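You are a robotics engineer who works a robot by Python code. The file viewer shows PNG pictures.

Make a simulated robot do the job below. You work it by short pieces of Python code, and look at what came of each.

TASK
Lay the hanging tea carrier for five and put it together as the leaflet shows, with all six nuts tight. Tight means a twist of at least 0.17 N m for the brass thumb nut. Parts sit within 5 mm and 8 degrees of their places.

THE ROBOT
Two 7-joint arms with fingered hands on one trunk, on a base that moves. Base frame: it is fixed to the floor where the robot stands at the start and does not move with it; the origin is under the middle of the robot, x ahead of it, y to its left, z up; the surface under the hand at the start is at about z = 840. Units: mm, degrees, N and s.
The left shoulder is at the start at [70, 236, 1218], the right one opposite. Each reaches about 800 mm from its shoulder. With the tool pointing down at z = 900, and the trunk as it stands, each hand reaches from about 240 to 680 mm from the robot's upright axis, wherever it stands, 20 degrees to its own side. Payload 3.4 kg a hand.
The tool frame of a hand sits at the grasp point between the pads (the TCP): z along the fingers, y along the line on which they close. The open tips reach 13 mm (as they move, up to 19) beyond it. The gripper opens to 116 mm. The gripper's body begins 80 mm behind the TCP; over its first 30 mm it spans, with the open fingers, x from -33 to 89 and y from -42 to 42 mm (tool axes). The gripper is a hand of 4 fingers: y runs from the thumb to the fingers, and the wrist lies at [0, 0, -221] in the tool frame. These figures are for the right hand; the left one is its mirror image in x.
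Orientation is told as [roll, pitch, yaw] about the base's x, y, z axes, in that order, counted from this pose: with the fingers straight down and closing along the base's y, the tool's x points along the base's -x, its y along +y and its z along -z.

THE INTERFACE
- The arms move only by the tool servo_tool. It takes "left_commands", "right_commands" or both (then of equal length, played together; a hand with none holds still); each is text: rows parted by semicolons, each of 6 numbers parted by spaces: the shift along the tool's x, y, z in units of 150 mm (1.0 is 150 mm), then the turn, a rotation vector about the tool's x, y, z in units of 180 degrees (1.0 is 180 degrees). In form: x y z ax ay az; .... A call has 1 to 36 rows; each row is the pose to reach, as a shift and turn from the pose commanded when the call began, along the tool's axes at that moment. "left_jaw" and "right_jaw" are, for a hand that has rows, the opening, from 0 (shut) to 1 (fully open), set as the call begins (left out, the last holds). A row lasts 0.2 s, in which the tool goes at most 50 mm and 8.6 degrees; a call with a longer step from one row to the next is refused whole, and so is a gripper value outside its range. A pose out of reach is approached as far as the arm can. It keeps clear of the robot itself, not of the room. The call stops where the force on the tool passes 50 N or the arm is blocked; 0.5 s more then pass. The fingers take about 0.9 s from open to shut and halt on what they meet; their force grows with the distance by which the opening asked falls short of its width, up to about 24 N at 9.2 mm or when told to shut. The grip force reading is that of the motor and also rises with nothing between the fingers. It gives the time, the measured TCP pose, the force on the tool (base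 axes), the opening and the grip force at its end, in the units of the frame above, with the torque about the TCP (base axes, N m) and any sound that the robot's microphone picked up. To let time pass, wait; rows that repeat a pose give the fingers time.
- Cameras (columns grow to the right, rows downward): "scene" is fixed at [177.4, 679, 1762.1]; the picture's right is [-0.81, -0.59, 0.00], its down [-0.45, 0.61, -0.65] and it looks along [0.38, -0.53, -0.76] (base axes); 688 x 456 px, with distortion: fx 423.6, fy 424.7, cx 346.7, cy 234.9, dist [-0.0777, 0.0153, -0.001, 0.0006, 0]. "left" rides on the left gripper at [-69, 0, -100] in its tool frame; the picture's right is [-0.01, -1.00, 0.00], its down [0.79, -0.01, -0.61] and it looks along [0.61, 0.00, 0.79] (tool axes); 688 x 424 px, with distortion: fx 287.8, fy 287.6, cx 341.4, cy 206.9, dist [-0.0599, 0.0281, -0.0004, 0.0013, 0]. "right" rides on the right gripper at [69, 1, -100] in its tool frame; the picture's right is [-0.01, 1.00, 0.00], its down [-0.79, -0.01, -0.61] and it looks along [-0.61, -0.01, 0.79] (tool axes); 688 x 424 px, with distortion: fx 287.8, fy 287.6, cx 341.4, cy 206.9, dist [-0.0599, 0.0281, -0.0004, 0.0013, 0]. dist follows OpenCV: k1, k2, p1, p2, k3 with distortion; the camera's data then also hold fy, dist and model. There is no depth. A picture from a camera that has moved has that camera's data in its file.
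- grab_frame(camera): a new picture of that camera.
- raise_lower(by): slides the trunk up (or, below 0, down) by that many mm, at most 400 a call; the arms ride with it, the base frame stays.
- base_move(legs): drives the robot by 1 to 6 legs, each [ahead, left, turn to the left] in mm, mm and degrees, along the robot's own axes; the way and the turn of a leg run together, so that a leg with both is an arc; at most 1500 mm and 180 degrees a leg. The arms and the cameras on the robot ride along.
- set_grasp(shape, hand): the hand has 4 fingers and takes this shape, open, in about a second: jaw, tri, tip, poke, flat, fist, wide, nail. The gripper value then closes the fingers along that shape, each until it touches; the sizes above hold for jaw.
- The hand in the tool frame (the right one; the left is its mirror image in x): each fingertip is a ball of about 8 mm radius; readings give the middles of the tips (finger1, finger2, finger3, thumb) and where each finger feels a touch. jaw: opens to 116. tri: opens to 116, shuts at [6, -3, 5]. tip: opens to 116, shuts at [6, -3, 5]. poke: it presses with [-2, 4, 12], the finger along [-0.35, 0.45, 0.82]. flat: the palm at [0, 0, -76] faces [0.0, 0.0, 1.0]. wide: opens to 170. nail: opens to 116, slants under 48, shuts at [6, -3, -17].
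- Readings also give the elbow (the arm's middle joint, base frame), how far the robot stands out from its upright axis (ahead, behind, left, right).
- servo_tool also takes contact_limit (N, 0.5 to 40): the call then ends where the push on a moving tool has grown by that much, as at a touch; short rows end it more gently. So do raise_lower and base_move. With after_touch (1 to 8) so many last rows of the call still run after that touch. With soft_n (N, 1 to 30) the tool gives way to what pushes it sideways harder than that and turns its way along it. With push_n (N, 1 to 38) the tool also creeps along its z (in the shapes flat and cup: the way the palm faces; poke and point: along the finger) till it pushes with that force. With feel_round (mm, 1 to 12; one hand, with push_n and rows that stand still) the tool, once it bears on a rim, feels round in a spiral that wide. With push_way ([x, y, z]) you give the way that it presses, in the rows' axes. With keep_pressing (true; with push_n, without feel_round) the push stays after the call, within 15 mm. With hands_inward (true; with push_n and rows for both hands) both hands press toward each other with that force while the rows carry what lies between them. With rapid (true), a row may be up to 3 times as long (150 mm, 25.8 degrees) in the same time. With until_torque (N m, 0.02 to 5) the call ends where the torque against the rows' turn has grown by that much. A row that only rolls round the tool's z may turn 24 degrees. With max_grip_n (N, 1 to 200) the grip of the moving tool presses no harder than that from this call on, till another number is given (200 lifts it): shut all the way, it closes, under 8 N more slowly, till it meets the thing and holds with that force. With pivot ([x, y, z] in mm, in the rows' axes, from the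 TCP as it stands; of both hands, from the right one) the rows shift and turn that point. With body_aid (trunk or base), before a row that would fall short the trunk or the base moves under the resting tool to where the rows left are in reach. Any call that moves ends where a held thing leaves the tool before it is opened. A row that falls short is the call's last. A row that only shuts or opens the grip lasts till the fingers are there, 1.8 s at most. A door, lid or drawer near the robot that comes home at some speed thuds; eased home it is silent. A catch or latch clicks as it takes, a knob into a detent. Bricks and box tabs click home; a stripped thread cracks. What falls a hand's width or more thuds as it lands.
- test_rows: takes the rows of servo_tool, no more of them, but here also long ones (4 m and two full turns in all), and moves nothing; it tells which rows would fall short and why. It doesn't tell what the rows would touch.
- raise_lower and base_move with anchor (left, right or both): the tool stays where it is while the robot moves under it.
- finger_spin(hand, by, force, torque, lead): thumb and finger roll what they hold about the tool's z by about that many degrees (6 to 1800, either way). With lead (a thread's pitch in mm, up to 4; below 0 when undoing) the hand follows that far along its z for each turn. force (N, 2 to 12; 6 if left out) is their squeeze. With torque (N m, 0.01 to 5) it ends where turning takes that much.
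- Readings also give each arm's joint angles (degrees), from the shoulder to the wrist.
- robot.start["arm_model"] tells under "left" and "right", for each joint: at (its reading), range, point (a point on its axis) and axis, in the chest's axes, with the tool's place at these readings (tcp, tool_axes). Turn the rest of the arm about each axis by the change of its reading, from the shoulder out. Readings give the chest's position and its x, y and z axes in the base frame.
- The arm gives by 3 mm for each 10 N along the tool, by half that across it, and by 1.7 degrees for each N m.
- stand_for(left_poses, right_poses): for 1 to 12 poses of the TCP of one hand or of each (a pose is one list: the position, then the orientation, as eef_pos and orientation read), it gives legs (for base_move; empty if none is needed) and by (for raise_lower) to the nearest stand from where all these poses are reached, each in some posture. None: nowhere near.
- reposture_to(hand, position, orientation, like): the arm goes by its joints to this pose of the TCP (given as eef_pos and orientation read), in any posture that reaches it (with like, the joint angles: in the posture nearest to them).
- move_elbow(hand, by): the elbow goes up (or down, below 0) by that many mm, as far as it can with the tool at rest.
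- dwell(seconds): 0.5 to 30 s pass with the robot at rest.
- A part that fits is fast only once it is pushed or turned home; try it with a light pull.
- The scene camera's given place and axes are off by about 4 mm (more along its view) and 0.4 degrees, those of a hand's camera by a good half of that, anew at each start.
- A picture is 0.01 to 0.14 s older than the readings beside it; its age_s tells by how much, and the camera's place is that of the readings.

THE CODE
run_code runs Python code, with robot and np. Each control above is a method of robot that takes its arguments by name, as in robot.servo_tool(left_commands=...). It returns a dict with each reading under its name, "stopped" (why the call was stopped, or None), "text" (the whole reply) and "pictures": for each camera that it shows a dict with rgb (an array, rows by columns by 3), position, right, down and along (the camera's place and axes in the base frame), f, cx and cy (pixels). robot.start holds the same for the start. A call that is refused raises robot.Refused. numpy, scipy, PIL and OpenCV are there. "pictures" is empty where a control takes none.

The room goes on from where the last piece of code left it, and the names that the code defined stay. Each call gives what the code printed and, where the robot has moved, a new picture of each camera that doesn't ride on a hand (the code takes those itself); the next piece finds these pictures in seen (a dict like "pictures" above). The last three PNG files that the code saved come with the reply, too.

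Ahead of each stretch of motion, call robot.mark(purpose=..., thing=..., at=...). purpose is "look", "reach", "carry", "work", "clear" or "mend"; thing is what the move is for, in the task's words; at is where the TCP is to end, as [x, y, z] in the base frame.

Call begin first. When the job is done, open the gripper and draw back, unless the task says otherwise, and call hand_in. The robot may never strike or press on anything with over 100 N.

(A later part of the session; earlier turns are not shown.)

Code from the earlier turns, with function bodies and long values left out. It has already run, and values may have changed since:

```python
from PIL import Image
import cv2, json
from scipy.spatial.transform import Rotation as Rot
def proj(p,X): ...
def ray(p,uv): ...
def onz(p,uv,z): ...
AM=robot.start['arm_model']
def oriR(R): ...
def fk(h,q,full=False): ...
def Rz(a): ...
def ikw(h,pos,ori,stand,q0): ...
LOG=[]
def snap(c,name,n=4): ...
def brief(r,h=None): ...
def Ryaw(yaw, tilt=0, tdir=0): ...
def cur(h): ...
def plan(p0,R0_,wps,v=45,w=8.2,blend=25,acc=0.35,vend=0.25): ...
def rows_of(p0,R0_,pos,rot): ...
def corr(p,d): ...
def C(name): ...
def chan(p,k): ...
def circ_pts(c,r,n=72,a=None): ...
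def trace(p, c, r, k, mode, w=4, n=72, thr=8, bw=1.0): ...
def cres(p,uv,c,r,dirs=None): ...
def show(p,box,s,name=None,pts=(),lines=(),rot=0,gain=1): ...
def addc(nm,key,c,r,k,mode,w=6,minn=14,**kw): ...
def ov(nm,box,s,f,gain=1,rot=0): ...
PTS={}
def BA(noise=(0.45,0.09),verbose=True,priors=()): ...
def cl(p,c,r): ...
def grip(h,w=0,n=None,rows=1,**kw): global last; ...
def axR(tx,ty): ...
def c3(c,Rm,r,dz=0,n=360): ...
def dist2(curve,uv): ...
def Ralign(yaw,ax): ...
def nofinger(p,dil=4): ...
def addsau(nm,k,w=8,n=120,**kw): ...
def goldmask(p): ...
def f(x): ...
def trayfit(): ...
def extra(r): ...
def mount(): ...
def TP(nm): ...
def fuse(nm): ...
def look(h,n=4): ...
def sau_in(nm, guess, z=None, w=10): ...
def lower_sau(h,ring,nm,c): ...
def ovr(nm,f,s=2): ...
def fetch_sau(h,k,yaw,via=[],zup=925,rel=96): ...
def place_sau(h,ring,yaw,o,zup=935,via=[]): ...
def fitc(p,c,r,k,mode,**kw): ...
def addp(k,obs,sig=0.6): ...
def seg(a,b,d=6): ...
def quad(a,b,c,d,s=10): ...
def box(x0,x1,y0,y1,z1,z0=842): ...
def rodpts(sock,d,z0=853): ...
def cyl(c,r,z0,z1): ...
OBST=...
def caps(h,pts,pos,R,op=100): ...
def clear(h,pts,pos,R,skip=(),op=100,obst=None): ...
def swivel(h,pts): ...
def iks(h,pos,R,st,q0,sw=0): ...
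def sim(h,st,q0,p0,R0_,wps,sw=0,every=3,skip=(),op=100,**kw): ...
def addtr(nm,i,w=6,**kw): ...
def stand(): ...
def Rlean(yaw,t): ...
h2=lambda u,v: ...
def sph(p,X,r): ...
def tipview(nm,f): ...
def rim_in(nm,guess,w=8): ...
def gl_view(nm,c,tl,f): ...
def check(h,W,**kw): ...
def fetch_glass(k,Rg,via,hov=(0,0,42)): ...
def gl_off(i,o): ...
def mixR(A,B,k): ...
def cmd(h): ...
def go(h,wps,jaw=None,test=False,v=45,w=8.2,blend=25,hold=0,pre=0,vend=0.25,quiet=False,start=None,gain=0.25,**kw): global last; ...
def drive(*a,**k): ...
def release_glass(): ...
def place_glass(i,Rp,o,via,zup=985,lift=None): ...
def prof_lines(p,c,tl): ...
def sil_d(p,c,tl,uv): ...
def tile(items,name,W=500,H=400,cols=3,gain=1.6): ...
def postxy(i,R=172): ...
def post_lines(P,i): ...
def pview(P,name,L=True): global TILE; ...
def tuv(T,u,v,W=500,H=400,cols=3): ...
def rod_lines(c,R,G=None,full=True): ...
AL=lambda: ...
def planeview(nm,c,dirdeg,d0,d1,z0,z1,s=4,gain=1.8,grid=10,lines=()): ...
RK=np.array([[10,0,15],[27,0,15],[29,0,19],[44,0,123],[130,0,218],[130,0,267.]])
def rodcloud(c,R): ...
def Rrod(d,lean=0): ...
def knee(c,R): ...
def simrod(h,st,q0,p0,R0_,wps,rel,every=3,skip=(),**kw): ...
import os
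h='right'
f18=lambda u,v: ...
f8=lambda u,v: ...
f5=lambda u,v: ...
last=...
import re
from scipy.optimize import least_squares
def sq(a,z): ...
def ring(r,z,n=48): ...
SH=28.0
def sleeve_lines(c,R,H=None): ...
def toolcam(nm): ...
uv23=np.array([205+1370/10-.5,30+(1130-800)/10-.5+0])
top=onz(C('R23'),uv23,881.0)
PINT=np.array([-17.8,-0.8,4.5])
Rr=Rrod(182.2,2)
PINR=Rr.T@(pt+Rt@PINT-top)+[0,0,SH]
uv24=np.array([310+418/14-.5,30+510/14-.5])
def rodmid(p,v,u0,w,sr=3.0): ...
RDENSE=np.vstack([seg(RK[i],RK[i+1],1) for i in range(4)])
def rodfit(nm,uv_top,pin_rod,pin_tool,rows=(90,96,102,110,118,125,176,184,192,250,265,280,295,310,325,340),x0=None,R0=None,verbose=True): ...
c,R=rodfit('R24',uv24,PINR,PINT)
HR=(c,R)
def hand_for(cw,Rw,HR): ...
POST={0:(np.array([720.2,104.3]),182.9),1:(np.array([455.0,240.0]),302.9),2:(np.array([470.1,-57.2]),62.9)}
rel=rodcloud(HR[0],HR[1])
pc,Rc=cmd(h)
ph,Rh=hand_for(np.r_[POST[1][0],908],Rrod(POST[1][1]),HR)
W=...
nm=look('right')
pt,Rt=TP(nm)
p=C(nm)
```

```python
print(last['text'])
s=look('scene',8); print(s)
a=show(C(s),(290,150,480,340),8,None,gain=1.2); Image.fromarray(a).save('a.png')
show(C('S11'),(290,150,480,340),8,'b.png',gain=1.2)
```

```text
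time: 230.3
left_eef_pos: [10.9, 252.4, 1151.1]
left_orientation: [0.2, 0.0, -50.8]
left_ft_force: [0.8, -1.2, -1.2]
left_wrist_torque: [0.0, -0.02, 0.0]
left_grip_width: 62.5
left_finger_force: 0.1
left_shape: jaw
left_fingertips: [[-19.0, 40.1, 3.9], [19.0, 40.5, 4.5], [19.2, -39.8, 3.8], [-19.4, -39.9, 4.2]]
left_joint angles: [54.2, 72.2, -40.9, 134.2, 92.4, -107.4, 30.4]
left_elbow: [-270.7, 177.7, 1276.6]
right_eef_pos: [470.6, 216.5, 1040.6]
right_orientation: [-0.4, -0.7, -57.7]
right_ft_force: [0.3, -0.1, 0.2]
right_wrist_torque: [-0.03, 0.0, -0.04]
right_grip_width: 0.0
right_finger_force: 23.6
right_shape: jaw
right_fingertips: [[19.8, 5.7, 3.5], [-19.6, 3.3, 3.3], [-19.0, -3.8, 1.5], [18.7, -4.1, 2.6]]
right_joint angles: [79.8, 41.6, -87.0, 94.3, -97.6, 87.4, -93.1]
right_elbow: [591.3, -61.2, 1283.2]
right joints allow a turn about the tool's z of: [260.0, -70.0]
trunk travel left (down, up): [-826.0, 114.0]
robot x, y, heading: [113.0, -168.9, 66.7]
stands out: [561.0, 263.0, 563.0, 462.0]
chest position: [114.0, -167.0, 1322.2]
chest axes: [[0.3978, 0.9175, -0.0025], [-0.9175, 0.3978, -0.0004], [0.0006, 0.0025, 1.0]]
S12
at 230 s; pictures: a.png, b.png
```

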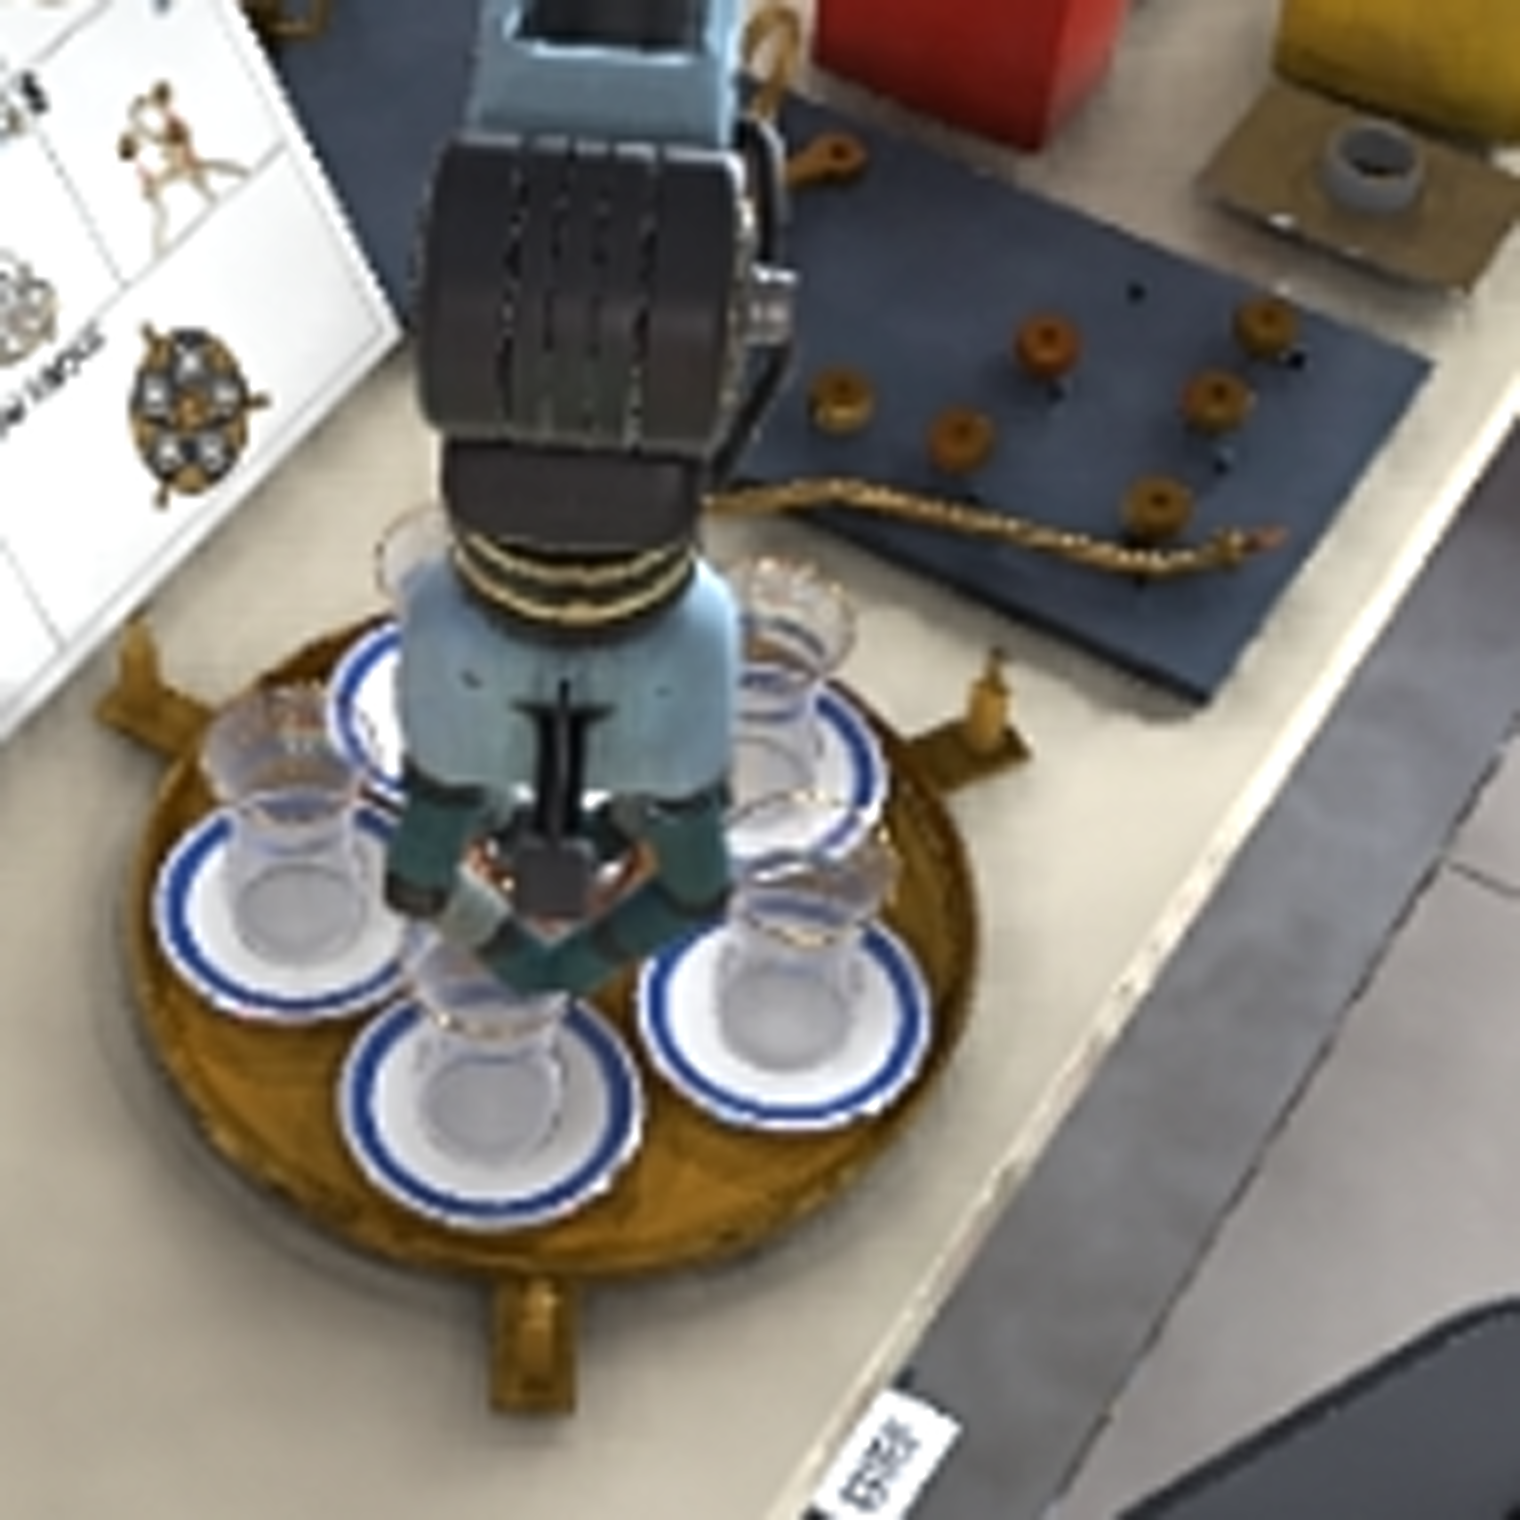

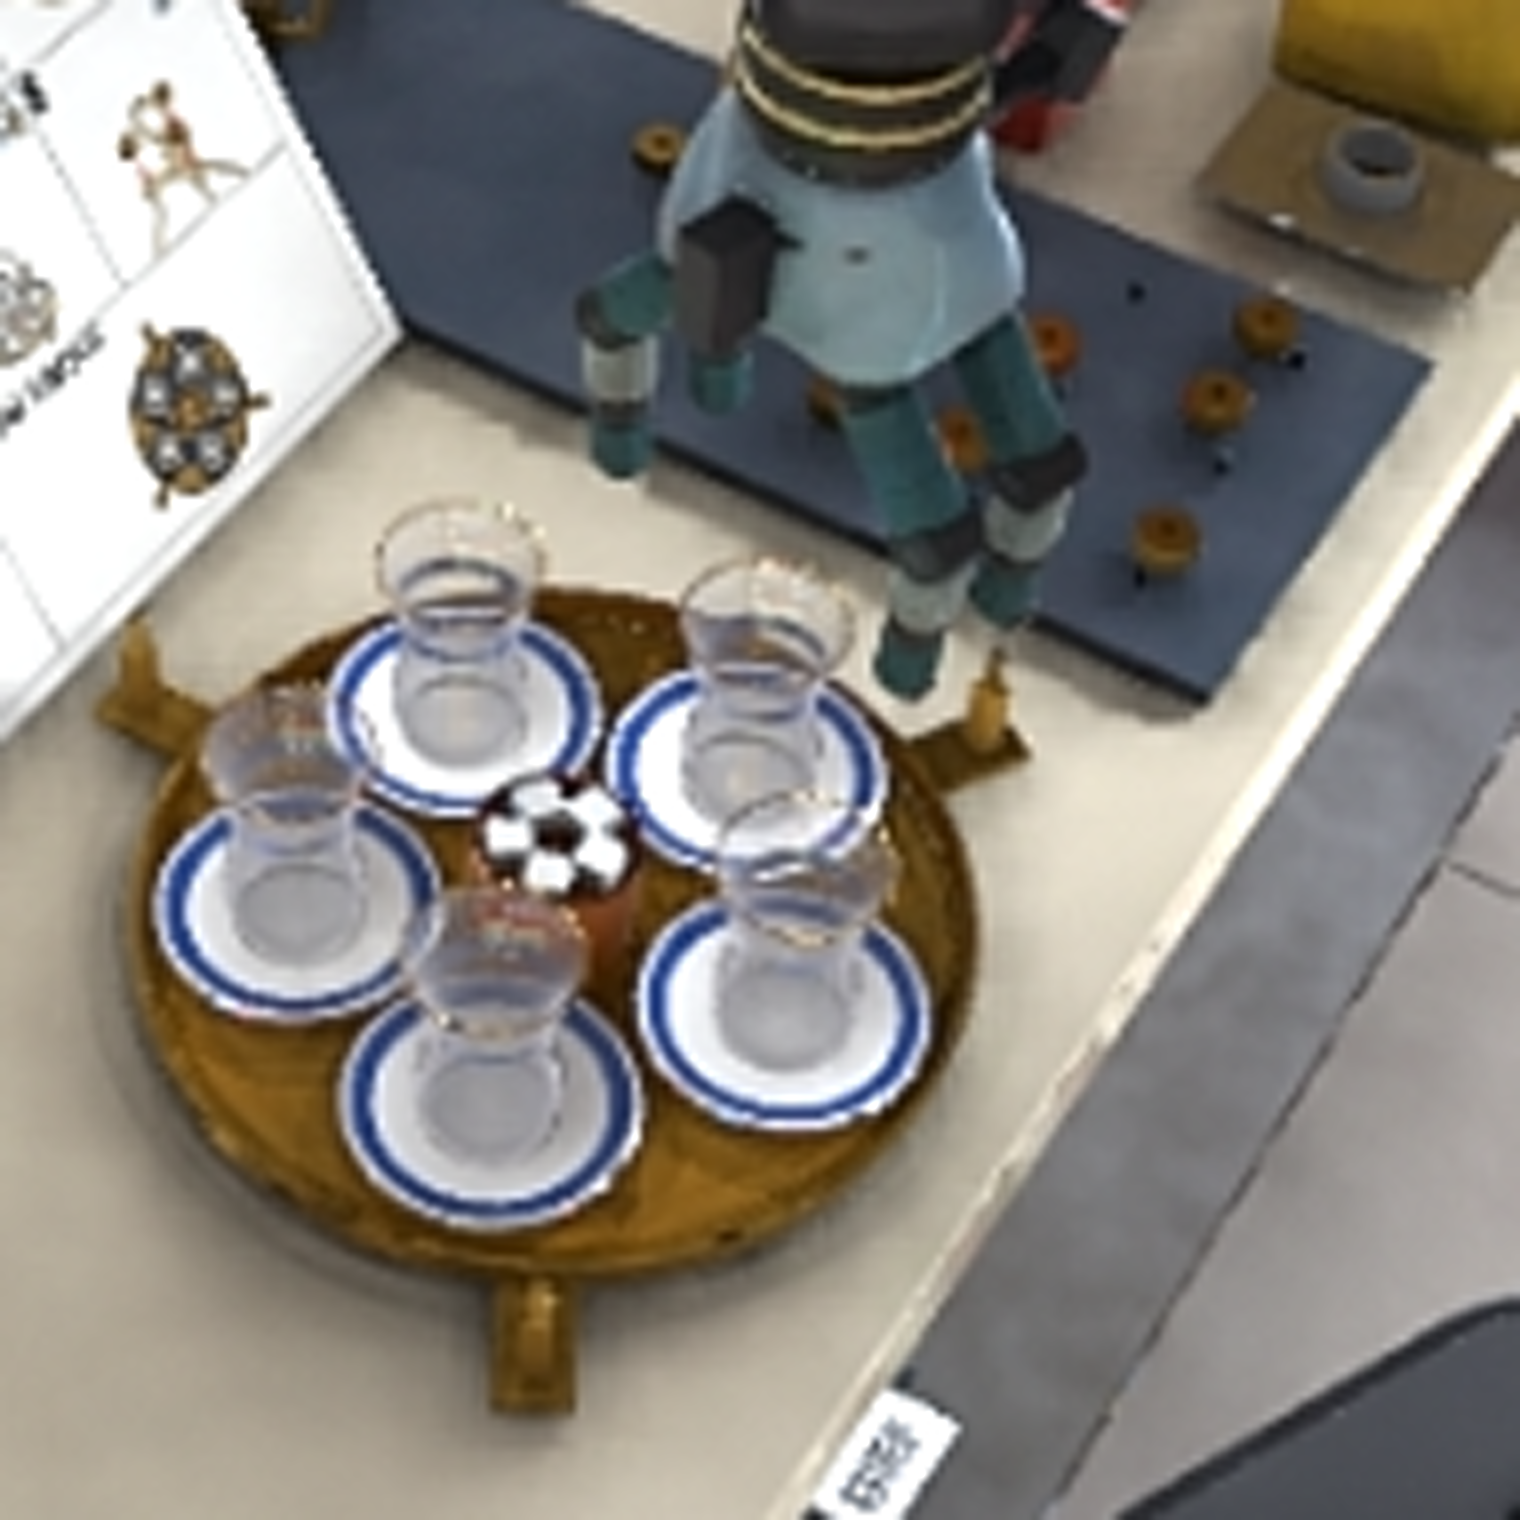

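```python
p=C('S12')
kn=onz(p,np.array([290+850/8-.5,150+490/8-.5]),856.5); tb=onz(p,np.array([290+1170/8-.5,150+565/8-.5]),860.5); tp=onz(p,np.array([290+1283/8-.5,150+535/8-.5]),862.5)
print(kn,tb,tp,np.linalg.norm(kn-tb),np.linalg.norm(tp-tb))
# rigid fit of the profile in the plane
A=np.array([[44,126.],[130,218],[130,267]]); B=np.array([kn,tb,tp])
def fpose(x):
    R=Rot.from_rotvec(x[3:]).as_matrix()@Rf0; return x[:3],R
zr=(tp-tb)/np.linalg.norm(tp-tb); yr=np.array([0,0,-1.]); xr=np.cross(yr,zr); xr/=np.linalg.norm(xr); Rf0=np.c_[xr,np.cross(zr,xr),zr]
r=least_squares(lambda x:np.r_[(fpose(x)[0]+np.c_[A[:,0],0*A[:,0],A[:,1]]@fpose(x)[1].T-B).ravel(),3*((fpose(x)[0]+fpose(x)[1]@[0,0,5])[2]-853.5)],np.r_[650,-70,853,0,0,0]); cF,RF=fpose(r.x); print(cF,RF,r.fun.round(1))
L=sleeve_lines(cF,RF)
show(C('R25'),(250,240,430,370),8,'a.png',gain=1.4,lines=[proj(C('R25'),l) for l in L])
l=look('left'); print(l)
show(C(l),(0,0,688,424),2,'b.png',gain=1.2,lines=[proj(C(l),l_) for l_ in L])
print(AM['right']['range'])
for t in LOG[-8:]:
    print(re.search(r'right_eef_pos: (.*)',t).group(1),re.search(r'right_elbow: (.*)',t).group(1),re.search(r'right_joint angles: (.*)',t).group(1))
```

```text
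[ 567.5  -125.56  856.5 ] [ 451.37 -158.86  860.5 ] [ 424.06 -195.3   862.5 ] 120.88310186258745 45.57581151571107
[675.35 -41.91 853.35] [[-0.84 -0.03 -0.53]
 [ 0.53 -0.   -0.85]
 [ 0.02 -1.    0.02]] [ 3.4  0.7  0.5 -2.3  2.2  0.5 -1.1 -2.8 -0.5 -0.1]
L60
[[-66.0, 170.0], [-23.0, 147.0], [-147.0, 147.0], [2.0, 144.0], [-164.0, 164.0], [-115.0, 115.0], [-172.0, 172.0]]
[459.3, 120.4, 1118.9] [624.0, -135.8, 1327.6] [94.2, 59.1, -90.4, 121.3, -86.5, 91.4, 140.6]
[888.6, -273.7, 1027.2] [595.0, -336.6, 1317.5] [82.9, 102.5, -101.1, 55.4, -78.3, 75.9, -74.3]
[883.0, -278.1, 983.6] [598.2, -331.3, 1309.0] [81.6, 100.6, -109.8, 54.2, -71.5, 68.4, -75.7]
[885.6, -276.3, 983.4] [598.2, -331.3, 1309.0] [81.5, 100.6, -109.7, 54.3, -71.5, 68.3, -75.7]
[881.3, -275.0, 983.2] [598.7, -333.8, 1311.5] [81.4, 100.7, -109.9, 54.8, -71.4, 68.0, -75.4]
[881.3, -275.0, 983.0] [598.7, -333.8, 1311.5] [81.4, 100.7, -109.9, 54.9, -71.5, 67.9, -75.3]
[882.5, -276.5, 1034.1] [590.7, -347.5, 1319.5] [80.8, 104.9, -97.6, 59.0, -79.4, 76.9, -73.0]
[470.6, 216.5, 1040.6] [591.3, -61.2, 1283.2] [79.8, 41.6, -87.0, 94.3, -97.6, 87.4, -93.1]
at 230 s; pictures: a.png, b.png
```

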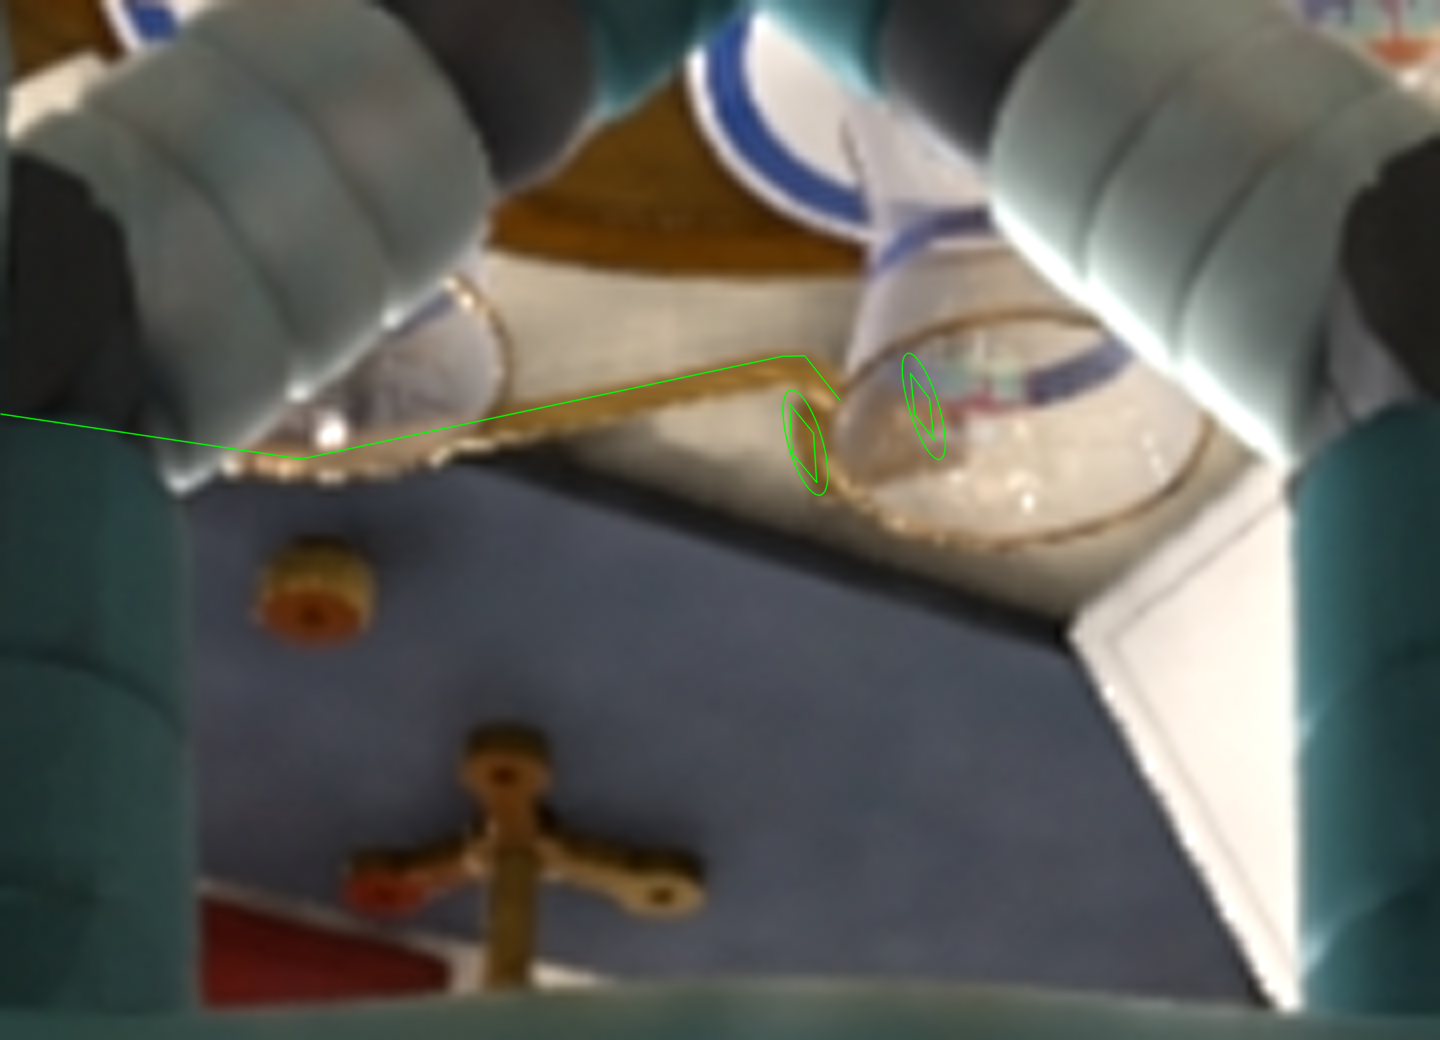

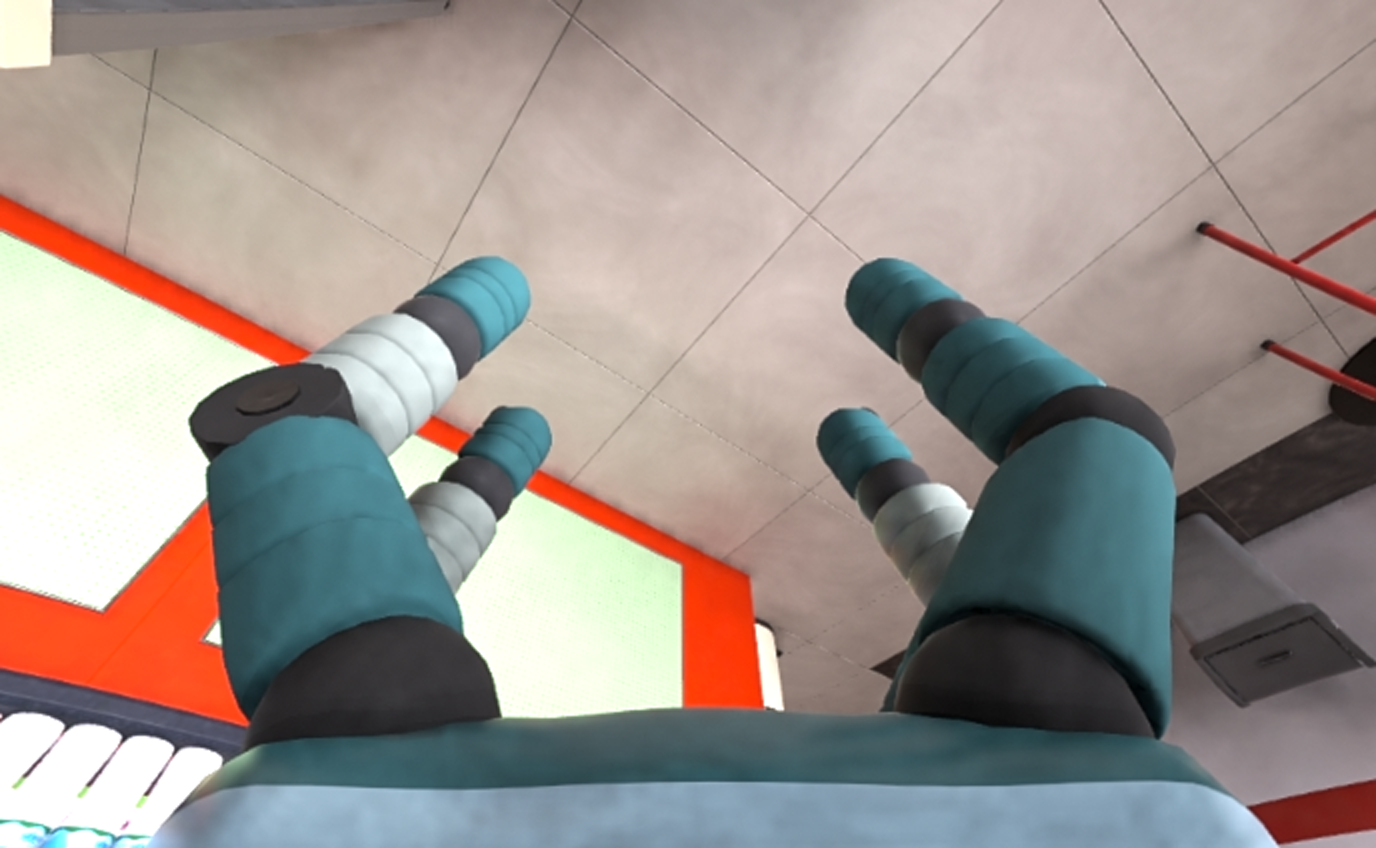

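```python
print(sorted(os.listdir('pics'))[-12:], len(os.listdir('pics')))
for t in LOG:
    for hh in ('left','right'):
        m=re.search(hh+r'_shape: (.*)',t)
        if m and m.group(1)!='jaw' and (hh+'_touch' in t or float(re.search(hh+r'_grip_width: (.*)',t).group(1))<85): print(hh,m.group(1),re.search(hh+r'_finger_force: (.*)',t).group(1),re.search(hh+r'_grip_width: (.*)',t).group(1),re.search(hh+r'_fingertips: (.*)',t).group(1))
```

```text
['629_scene.json', '629_scene.png', '630_scene.json', '630_scene.png', '631_left.json', '631_left.png', '632_left.json', '632_left.png', '633_left.json', '633_left.png', '634_left.json', '634_left.png'] 1046
right tip 2.4 82.2 [[18.5, 53.8, 4.0], [-19.5, 40.9, 6.4], [-19.7, -38.6, 5.9], [19.0, -53.4, 4.0]]
right tip 2.8 89.5 [[18.7, 54.2, 4.9], [-18.4, 45.7, 5.7], [-18.8, -44.8, 6.0], [19.3, -53.3, 4.8]]
right tip 3.1 84.2 [[18.7, 54.2, 4.9], [-18.8, 46.0, 5.1], [-18.7, -45.0, 5.5], [19.2, -53.2, 3.2]]
at 230 s; pictures: none, as the robot has not moved
```

```python
import json
fs=sorted([f for f in os.listdir('pics') if f.endswith('scene.png')],key=lambda s:int(s.split('_')[0]))
print(fs[-22:])
print(open('pics/'+fs[-10].replace('.png','.json')).read()[:600])
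im=np.array(Image.open('pics/'+fs[-10]).convert('RGB'))
Image.fromarray(cv2.resize(im[0:190,290:560],None,fx=6,fy=6,interpolation=cv2.INTER_CUBIC)).save('a.png')
```

```text
['561_scene.png', '562_scene.png', '563_scene.png', '564_scene.png', '565_scene.png', '571_scene.png', '578_scene.png', '584_scene.png', '590_scene.png', '597_scene.png', '599_scene.png', '609_scene.png', '615_scene.png', '622_scene.png', '623_scene.png', '624_scene.png', '625_scene.png', '626_scene.png', '627_scene.png', '628_scene.png', '629_scene.png', '630_scene.png']
{"position": [177.4, 679.0, 1762.1], "right": [-0.81, -0.5864, 0.0], "down": [-0.445, 0.6147, -0.6513], "along": [0.3819, -0.5276, -0.7588], "f": 423.6, "cx": 346.7, "cy": 234.9, "fy": 424.7, "dist": [-0.0777, 0.0153, -0.001, 0.0006, 0], "model": "radial", "age_s": 0.05}
at 230 s; pictures: a.png
```

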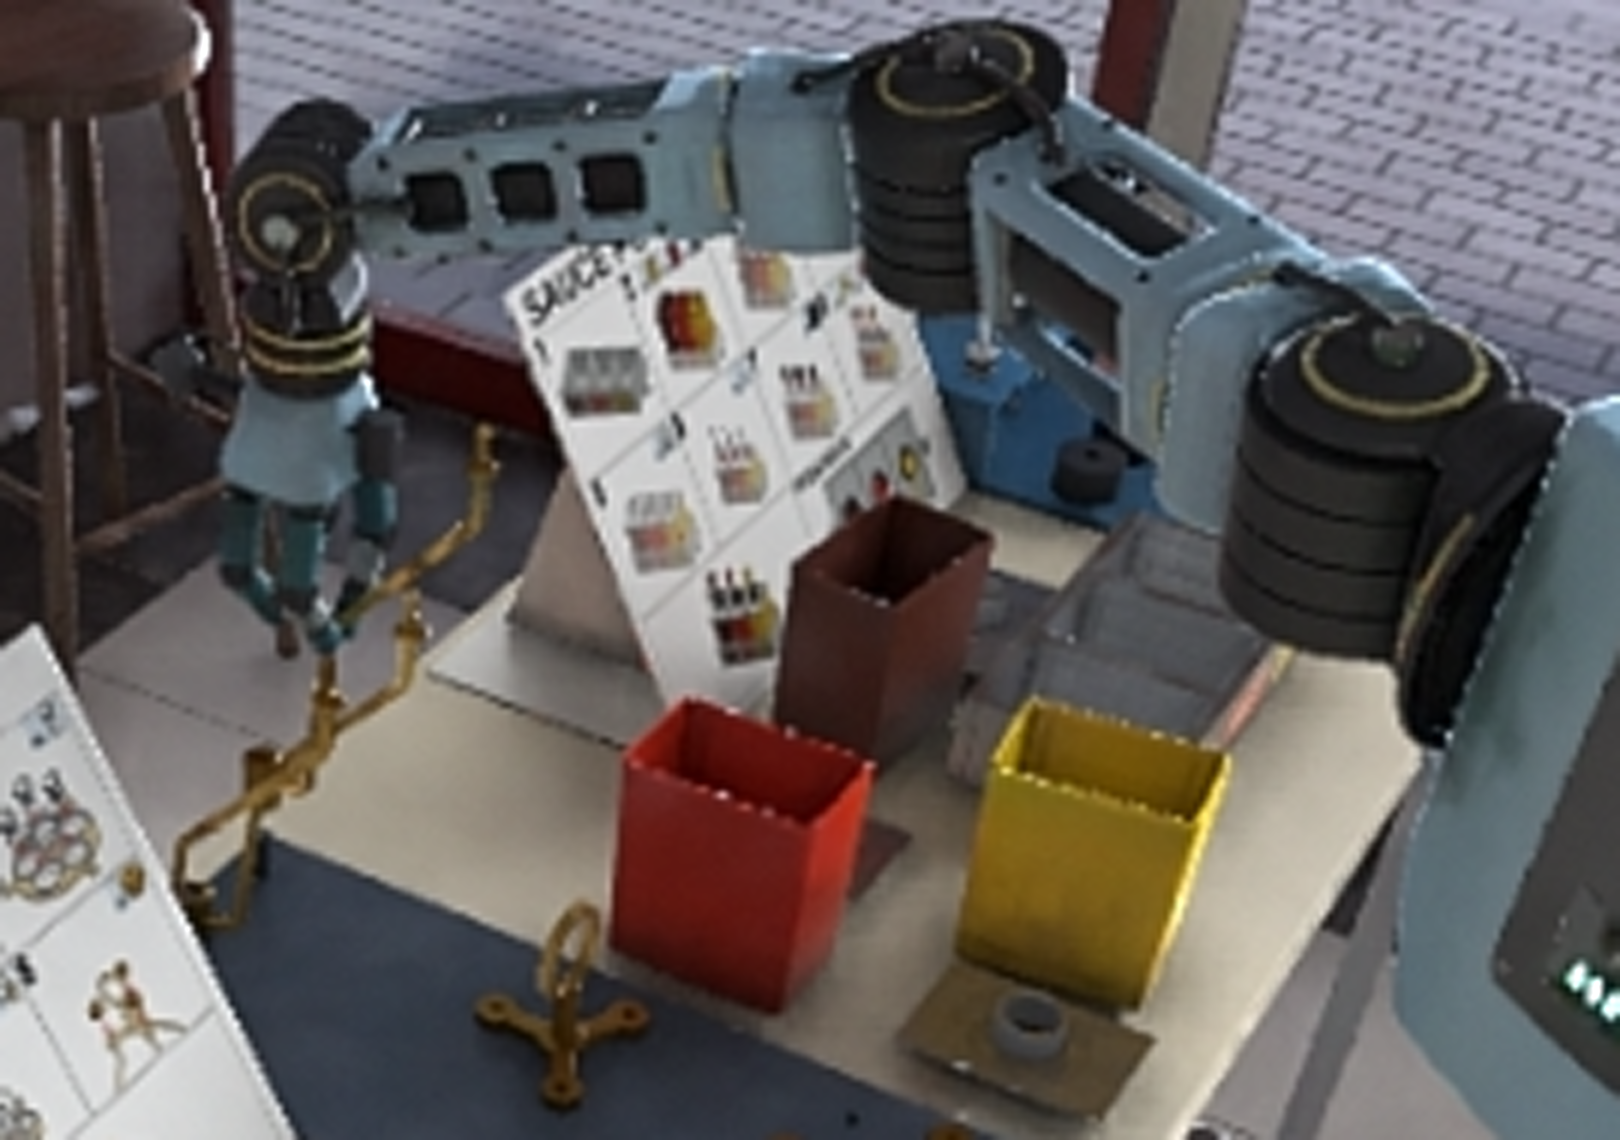

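```python
def drift(h,st,q0,pos,rot,p0,R0_,pt_tool=(-19,0,5),dt=0.2,b=100.,show_every=0):
    # integral of the velocity-dependent acceleration of a hand point, in tool axes, divided by b (mm)
    P=[p0]+list(pos); Rr=[R0_]+list(rot); q=np.array(q0,float); Q=[]
    for p,R in zip(P,Rr): q,e,_=ikw(h,p,R,st,q); Q.append(q)
    Q=np.array(Q); D=np.zeros(3); out=[]
    def f(q): t,T=fk(h,q); return t+T@np.array(pt_tool)
    for i in range(len(Q)-1):
        qm=(Q[i]+Q[i+1])/2; dq=(Q[i+1]-Q[i])/dt; e=0.02
        a=(f(qm+dq*e)+f(qm-dq*e)-2*f(qm))/e**2
        D=D-fk(h,qm)[1].T@a*dt/b; out.append(D.copy())
        if show_every and i%show_every==0: print(i,P[i+1].round(),Q[i+1].round(),D.round(2))
    return np.array(out),Q
pa=np.array([882.5,-276.5,1033.]); Ra=Ryaw(182.2)
pos,rot=plan(pa,Ra,W,32,6.5,25)
D,Q=drift(h,stand(),[80.8,104.9,-97.6,59.0,-79.4,76.9,-73.0],pos,rot,pa,Ra,show_every=2)
```

```text
0 [ 882. -277. 1044.] [ 81. 105. -97.  58. -79.  78. -74.] [-0.   -0.03  0.02]
2 [ 870. -277. 1093.] [ 81. 110. -88.  65. -85.  86. -70.] [-0.02 -0.32  0.23]
4 [ 822. -278. 1133.] [ 81. 121. -81.  82. -86.  92. -64.] [ 0.14 -0.52  0.33]
6 [ 762. -273. 1138.] [ 83. 131. -82. 101. -85.  92. -62.] [ 0.43 -0.41  0.19]
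8 [ 702. -261. 1138.] [ 84. 140. -82. 117. -84.  92. -63.] [ 0.61 -0.32  0.1 ]
10 [ 676. -208. 1136.] [ 84. 136. -81. 125. -84.  92. -63.] [ 0.89 -0.4   0.1 ]
12 [ 653. -152. 1134.] [ 84. 128. -80. 129. -84.  92. -63.] [ 1.18 -0.39  0.09]
14 [ 630.  -97. 1132.] [ 83. 118. -79. 131. -84.  92. -64.] [ 1.45 -0.28  0.09]
16 [ 605.  -42. 1130.] [ 82. 105. -77. 131. -85.  93. -64.] [ 1.64 -0.05  0.09]
18 [ 577.   13. 1128.] [ 82.  92. -77. 128. -86.  94. -66.] [1.79 0.25 0.11]
20 [ 549.   68. 1126.] [ 82.  78. -77. 122. -88.  96. -69.] [1.87 0.59 0.12]
22 [ 521.  123. 1125.] [ 83.  64. -78. 114. -90.  97. -76.] [1.9  0.93 0.13]
24 [ 492.  178. 1123.] [ 84.  51. -79. 104. -92.  98. -85.] [1.92 1.25 0.13]
26 [ 473.  215. 1094.] [ 82.  42. -81.  95. -95.  95. -93.] [1.98 1.46 0.09]
28 [ 471.  217. 1046.] [ 78.  42. -84.  94. -99.  89. -94.] [2.08 1.54 0.08]
at 230 s; pictures: none, as the robot has not moved
```

```python
RK=np.array([(10,0,15),(27,0,15),(29,0,19),(44.5,0,125.5),(130,0,218),(130,0,267)],float)
RDENSE=np.vstack([seg(RK[i],RK[i+1],1) for i in range(4)])
RD=np.vstack([seg(RK[i],RK[i+1],0.25) for i in range(2,5)])
def grasp_rel(zlow,rho,side=+1,cam_top=True,deep=0):
    # hand pose in the rod's frame: lower pair at height zlow on the rod, upper pair 38 mm farther; side=+1: tool z = +y_rod
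    a=RD[np.argmin(abs(RD[:,2]-zlow))]; up=RD[RD[:,2]>a[2]]; b=up[np.argmin(abs(np.linalg.norm(up-a,axis=1)-38))]
    u=(b-a)/np.linalg.norm(b-a); nin=np.array([u[2],0,-u[0]])
    z=np.cos(np.radians(rho))*np.array([0,side,0])+np.sin(np.radians(rho))*nin
    x=u if cam_top else -u; R=np.c_[x,np.cross(z,x),z]
    return (a+b)/2-z*(4-deep),R
def handclear(p,R,op,obst,h='right'):
    w=p+R@[0,0,-221]; pts=np.array([w]*7); res=[]
    for k,O in obst.items():
        best=(1e9,'')
        for n,a,b,r in caps(h,pts,p,R,op):
            d=b-a; t=np.clip((O-a)@d/(d@d+1e-9),0,1); m=np.linalg.norm(O-a-t[:,None]*d,axis=1).min()-r
            if m<best[0]: best=(m,n)
        res.append((int(best[0]),k,best[1]))
    return sorted(res)[:3]
def lowest(p,R,op,h='right'):
    w=p+R@[0,0,-221]; pts=np.array([w]*7)
    return min((round(min(a[2],b[2])-r,1),n) for n,a,b,r in caps(h,pts,p,R,op))
OB={k:OBST[k] for k in ('g1','g2','g3','g4','g5','hub','red','leaf1')}
print([ (k,OBST[k].mean(0).round()) for k in OB])
cF=np.array([678,-44,853.4])
for zl in (70,85,95,105,115,130):
    for rho in (0,15,30,40):
        pr,Rr=grasp_rel(zl,rho); c=np.r_[POST[2][0],847]; Rw=Rrod(POST[2][1])
        pp,Rp=cF+RF@pr,RF@Rr
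        print(zl,rho,'place',(c+Rw@pr).round(),handclear(c+Rw@pr,Rw@Rr,16,OB)[:2],'| pick',pp.round(),lowest(pp,Rp,20),handclear(pp,Rp,20,OB)[:1])
```

```text
[('g1', array([525.,  14., 893.])), ('g2', array([619.,  50., 893.])), ('g3', array([461.,  91., 893.])), ('g4', array([614., 150., 893.])), ('g5', array([517., 176., 893.])), ('hub', array([ 690., -248.,  900.])), ('red', array([ 666., -383.,  918.])), ('leaf1', array([823., 109., 974.]))]
70 0 place [492. -24. 936.] [(-7, 'g1', 'prox'), (25, 'hub', 'elbow')] | pick [598. -98. 860.] (np.float64(845.3), 'dist') [(44, 'g1', 'prox')]
70 15 place [491. -25. 936.] [(-14, 'hub', 'elbow'), (-5, 'g1', 'dist')] | pick [598. -99. 860.] (np.float64(840.7), 'dist') [(57, 'g1', 'prox')]
70 30 place [490. -26. 936.] [(-8, 'hub', 'elbow'), (0, 'g1', 'dist')] | pick [599. -99. 860.] (np.float64(836.5), 'dist') [(48, 'hub', 'neck')]
70 40 place [490. -26. 936.] [(2, 'g1', 'dist'), (19, 'hub', 'elbow')] | pick [ 600. -100.  859.] (np.float64(834.1), 'dist') [(22, 'hub', 'elbow')]
85 0 place [492. -22. 951.] [(-9, 'g1', 'prox'), (27, 'hub', 'elbow')] | pick [ 588. -110.  861.] (np.float64(845.7), 'dist') [(48, 'g1', 'prox')]
85 15 place [492. -23. 951.] [(-10, 'hub', 'elbow'), (-5, 'g1', 'dist')] | pick [ 589. -110.  860.] (np.float64(841.1), 'dist') [(60, 'g1', 'prox')]
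85 30 place [491. -24. 951.] [(-4, 'hub', 'elbow'), (0, 'g1', 'dist')] | pick [ 589. -111.  860.] (np.float64(836.9), 'dist') [(42, 'hub', 'neck')]
85 40 place [490. -24. 951.] [(1, 'g1', 'dist'), (22, 'hub', 'elbow')] | pick [ 590. -111.  860.] (np.float64(834.5), 'dist') [(17, 'hub', 'neck')]
95 0 place [494. -19. 960.] [(-8, 'g1', 'dist'), (32, 'hub', 'elbow')] | pick [ 579. -116.  861.] (np.float64(846.0), 'dist') [(50, 'g1', 'prox')]
95 15 place [494. -20. 961.] [(-8, 'g1', 'dist'), (0, 'hub', 'elbow')] | pick [ 580. -116.  861.] (np.float64(841.4), 'dist') [(63, 'g1', 'prox')]
95 30 place [493. -20. 961.] [(-2, 'g1', 'dist'), (8, 'hub', 'elbow')] | pick [ 581. -117.  860.] (np.float64(837.2), 'dist') [(39, 'hub', 'neck')]
95 40 place [492. -21. 961.] [(0, 'g1', 'dist'), (33, 'hub', 'elbow')] | pick [ 581. -118.  860.] (np.float64(834.7), 'dist') [(13, 'hub', 'neck')]
105 0 place [496. -15. 969.] [(-7, 'g1', 'prox'), (38, 'hub', 'elbow')] | pick [ 571. -121.  861.] (np.float64(846.3), 'dist') [(52, 'g1', 'prox')]
105 15 place [496. -16. 970.] [(-3, 'g1', 'dist'), (14, 'hub', 'elbow')] | pick [ 572. -122.  861.] (np.float64(841.7), 'dist') [(66, 'g1', 'prox')]
105 30 place [495. -16. 970.] [(2, 'g1', 'dist'), (28, 'hub', 'elbow')] | pick [ 572. -123.  861.] (np.float64(837.5), 'dist') [(42, 'hub', 'neck')]
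105 40 place [494. -17. 970.] [(4, 'g1', 'dist'), (53, 'hub', 'elbow')] | pick [ 572. -123.  860.] (np.float64(835.0), 'dist') [(17, 'hub', 'neck')]
115 0 place [498. -11. 978.] [(-9, 'g1', 'prox'), (41, 'g2', 'prox')] | pick [ 563. -126.  861.] (np.float64(846.6), 'dist') [(56, 'g1', 'prox')]
115 15 place [498. -12. 978.] [(3, 'g1', 'dist'), (30, 'hub', 'elbow')] | pick [ 563. -127.  861.] (np.float64(842.0), 'dist') [(70, 'g1', 'prox')]
115 30 place [497. -13. 979.] [(9, 'g1', 'dist'), (50, 'hub', 'elbow')] | pick [ 564. -128.  861.] (np.float64(837.8), 'dist') [(49, 'hub', 'neck')]
115 40 place [496. -13. 979.] [(11, 'g1', 'dist'), (74, 'hub', 'elbow')] | pick [ 564. -128.  860.] (np.float64(835.3), 'dist') [(26, 'hub', 'elbow')]
130 0 place [502.  -4. 991.] [(-2, 'g1', 'prox'), (41, 'g2', 'prox')] | pick [ 549. -133.  862.] (np.float64(847.2), 'dist') [(61, 'g1', 'prox')]
130 15 place [501.  -5. 992.] [(11, 'g1', 'prox'), (50, 'g2', 'prox')] | pick [ 550. -134.  862.] (np.float64(842.5), 'dist') [(74, 'g1', 'prox')]
130 30 place [501.  -5. 992.] [(21, 'g1', 'dist'), (64, 'g2', 'prox')] | pick [ 550. -135.  861.] (np.float64(838.3), 'dist') [(63, 'hub', 'back')]
130 40 place [500.  -6. 993.] [(23, 'g1', 'dist'), (75, 'g2', 'prox')] | pick [ 550. -135.  861.] (np.float64(835.8), 'dist') [(24, 'red', 'elbow')]
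at 230 s; pictures: none, as the robot has not moved
```

```python
p=toolcam('R23')
def onx(p,uv,x):
    d=ray(p,np.array(uv,float))[0]; return p['position']+d*(x-p['position'][0])/d[0]
show(p,(0,100,688,424),2.5,'a.png',gain=1.5,lines=[proj(p,np.array([(19,y,z) for y in np.linspace(-70,70,30)])) for z in range(-80,11,10)]+[proj(p,np.array([(19,y,z) for z in np.linspace(-80,10,30)])) for y in range(-70,71,10)])
print(OBST['g1'][:,2].min(),OBST['g1'][:,2].max(),np.unique(np.round(np.linalg.norm(OBST['g1'][:,:2]-OBST['g1'][:,:2].mean(0),axis=1))))
for zl in (70,85,95):
    for rho in (0,10,20):
        pr,Rr=grasp_rel(zl,rho); c=np.r_[POST[1][0],847]; Rw=Rrod(POST[1][1])
        print(zl,rho,'post1',(c+Rw@pr).round(),handclear(c+Rw@pr,Rw@Rr,14,OB)[:2])
for zl in (85,95,105):
  for up in (10,15,20):
    for rho in (0,15,25):
        pr,Rr=grasp_rel(zl,rho); c=np.r_[POST[2][0],847+up]; Rw=Rrod(POST[2][1])
        print(zl,up,rho,'post2',(c+Rw@pr).round(),handclear(c+Rw@pr,Rw@Rr,14,OB)[:2])
```

```text
850.0 936.0 [28.]
70 0 post1 [473. 205. 936.] [(2, 'g5', 'dist'), (12, 'g3', 'prox')]
70 10 post1 [473. 206. 936.] [(4, 'g5', 'dist'), (17, 'g3', 'prox')]
70 20 post1 [472. 206. 936.] [(6, 'g5', 'dist'), (24, 'g3', 'prox')]
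85 0 post1 [474. 203. 951.] [(1, 'g5', 'dist'), (12, 'g3', 'prox')]
85 10 post1 [474. 204. 951.] [(3, 'g5', 'dist'), (17, 'g3', 'prox')]
85 20 post1 [474. 204. 951.] [(5, 'g5', 'dist'), (24, 'g3', 'prox')]
95 0 post1 [476. 200. 960.] [(0, 'g5', 'dist'), (12, 'g3', 'prox')]
95 10 post1 [476. 200. 961.] [(1, 'g5', 'dist'), (16, 'g3', 'prox')]
95 20 post1 [476. 201. 961.] [(3, 'g5', 'dist'), (23, 'g3', 'prox')]
85 10 0 post2 [492. -22. 961.] [(-8, 'g1', 'prox'), (29, 'hub', 'elbow')]
85 10 15 post2 [492. -23. 961.] [(-6, 'hub', 'elbow'), (-5, 'g1', 'dist')]
85 10 25 post2 [491. -24. 961.] [(-6, 'hub', 'elbow'), (-1, 'g1', 'dist')]
85 15 0 post2 [492. -22. 966.] [(-7, 'g1', 'prox'), (30, 'hub', 'elbow')]
85 15 15 post2 [492. -23. 966.] [(-3, 'hub', 'elbow'), (-1, 'g1', 'dist')]
85 15 25 post2 [491. -24. 966.] [(-3, 'hub', 'elbow'), (1, 'g1', 'dist')]
85 20 0 post2 [492. -22. 971.] [(-2, 'g1', 'prox'), (31, 'hub', 'elbow')]
85 20 15 post2 [492. -23. 971.] [(0, 'hub', 'elbow'), (3, 'g1', 'dist')]
85 20 25 post2 [491. -24. 971.] [(0, 'hub', 'elbow'), (5, 'g1', 'dist')]
95 10 0 post2 [494. -19. 970.] [(-7, 'g1', 'prox'), (35, 'hub', 'elbow')]
95 10 15 post2 [494. -20. 971.] [(0, 'g1', 'dist'), (6, 'hub', 'elbow')]
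95 10 25 post2 [493. -20. 971.] [(3, 'g1', 'dist'), (8, 'hub', 'elbow')]
95 15 0 post2 [494. -19. 975.] [(-3, 'g1', 'prox'), (36, 'hub', 'elbow')]
95 15 15 post2 [494. -20. 976.] [(5, 'g1', 'dist'), (9, 'hub', 'elbow')]
95 15 25 post2 [493. -20. 976.] [(8, 'g1', 'dist'), (12, 'hub', 'elbow')]
95 20 0 post2 [494. -19. 980.] [(1, 'g1', 'prox'), (38, 'hub', 'elbow')]
95 20 15 post2 [494. -20. 981.] [(10, 'g1', 'dist'), (12, 'hub', 'elbow')]
95 20 25 post2 [493. -20. 981.] [(13, 'g1', 'dist'), (16, 'hub', 'elbow')]
105 10 0 post2 [496. -15. 979.] [(-4, 'g1', 'prox'), (41, 'hub', 'elbow')]
105 10 15 post2 [496. -16. 980.] [(6, 'g1', 'dist'), (21, 'hub', 'elbow')]
105 10 25 post2 [495. -16. 980.] [(10, 'g1', 'dist'), (28, 'hub', 'elbow')]
105 15 0 post2 [496. -15. 984.] [(0, 'g1', 'prox'), (43, 'hub', 'elbow')]
105 15 15 post2 [496. -16. 985.] [(10, 'g1', 'prox'), (25, 'hub', 'elbow')]
105 15 25 post2 [495. -16. 985.] [(15, 'g1', 'dist'), (32, 'hub', 'elbow')]
105 20 0 post2 [496. -15. 989.] [(4, 'g1', 'prox'), (45, 'hub', 'elbow')]
105 20 15 post2 [496. -16. 990.] [(14, 'g1', 'prox'), (28, 'hub', 'elbow')]
105 20 25 post2 [495. -16. 990.] [(20, 'g1', 'dist'), (36, 'hub', 'elbow')]
at 230 s; pictures: a.png
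```

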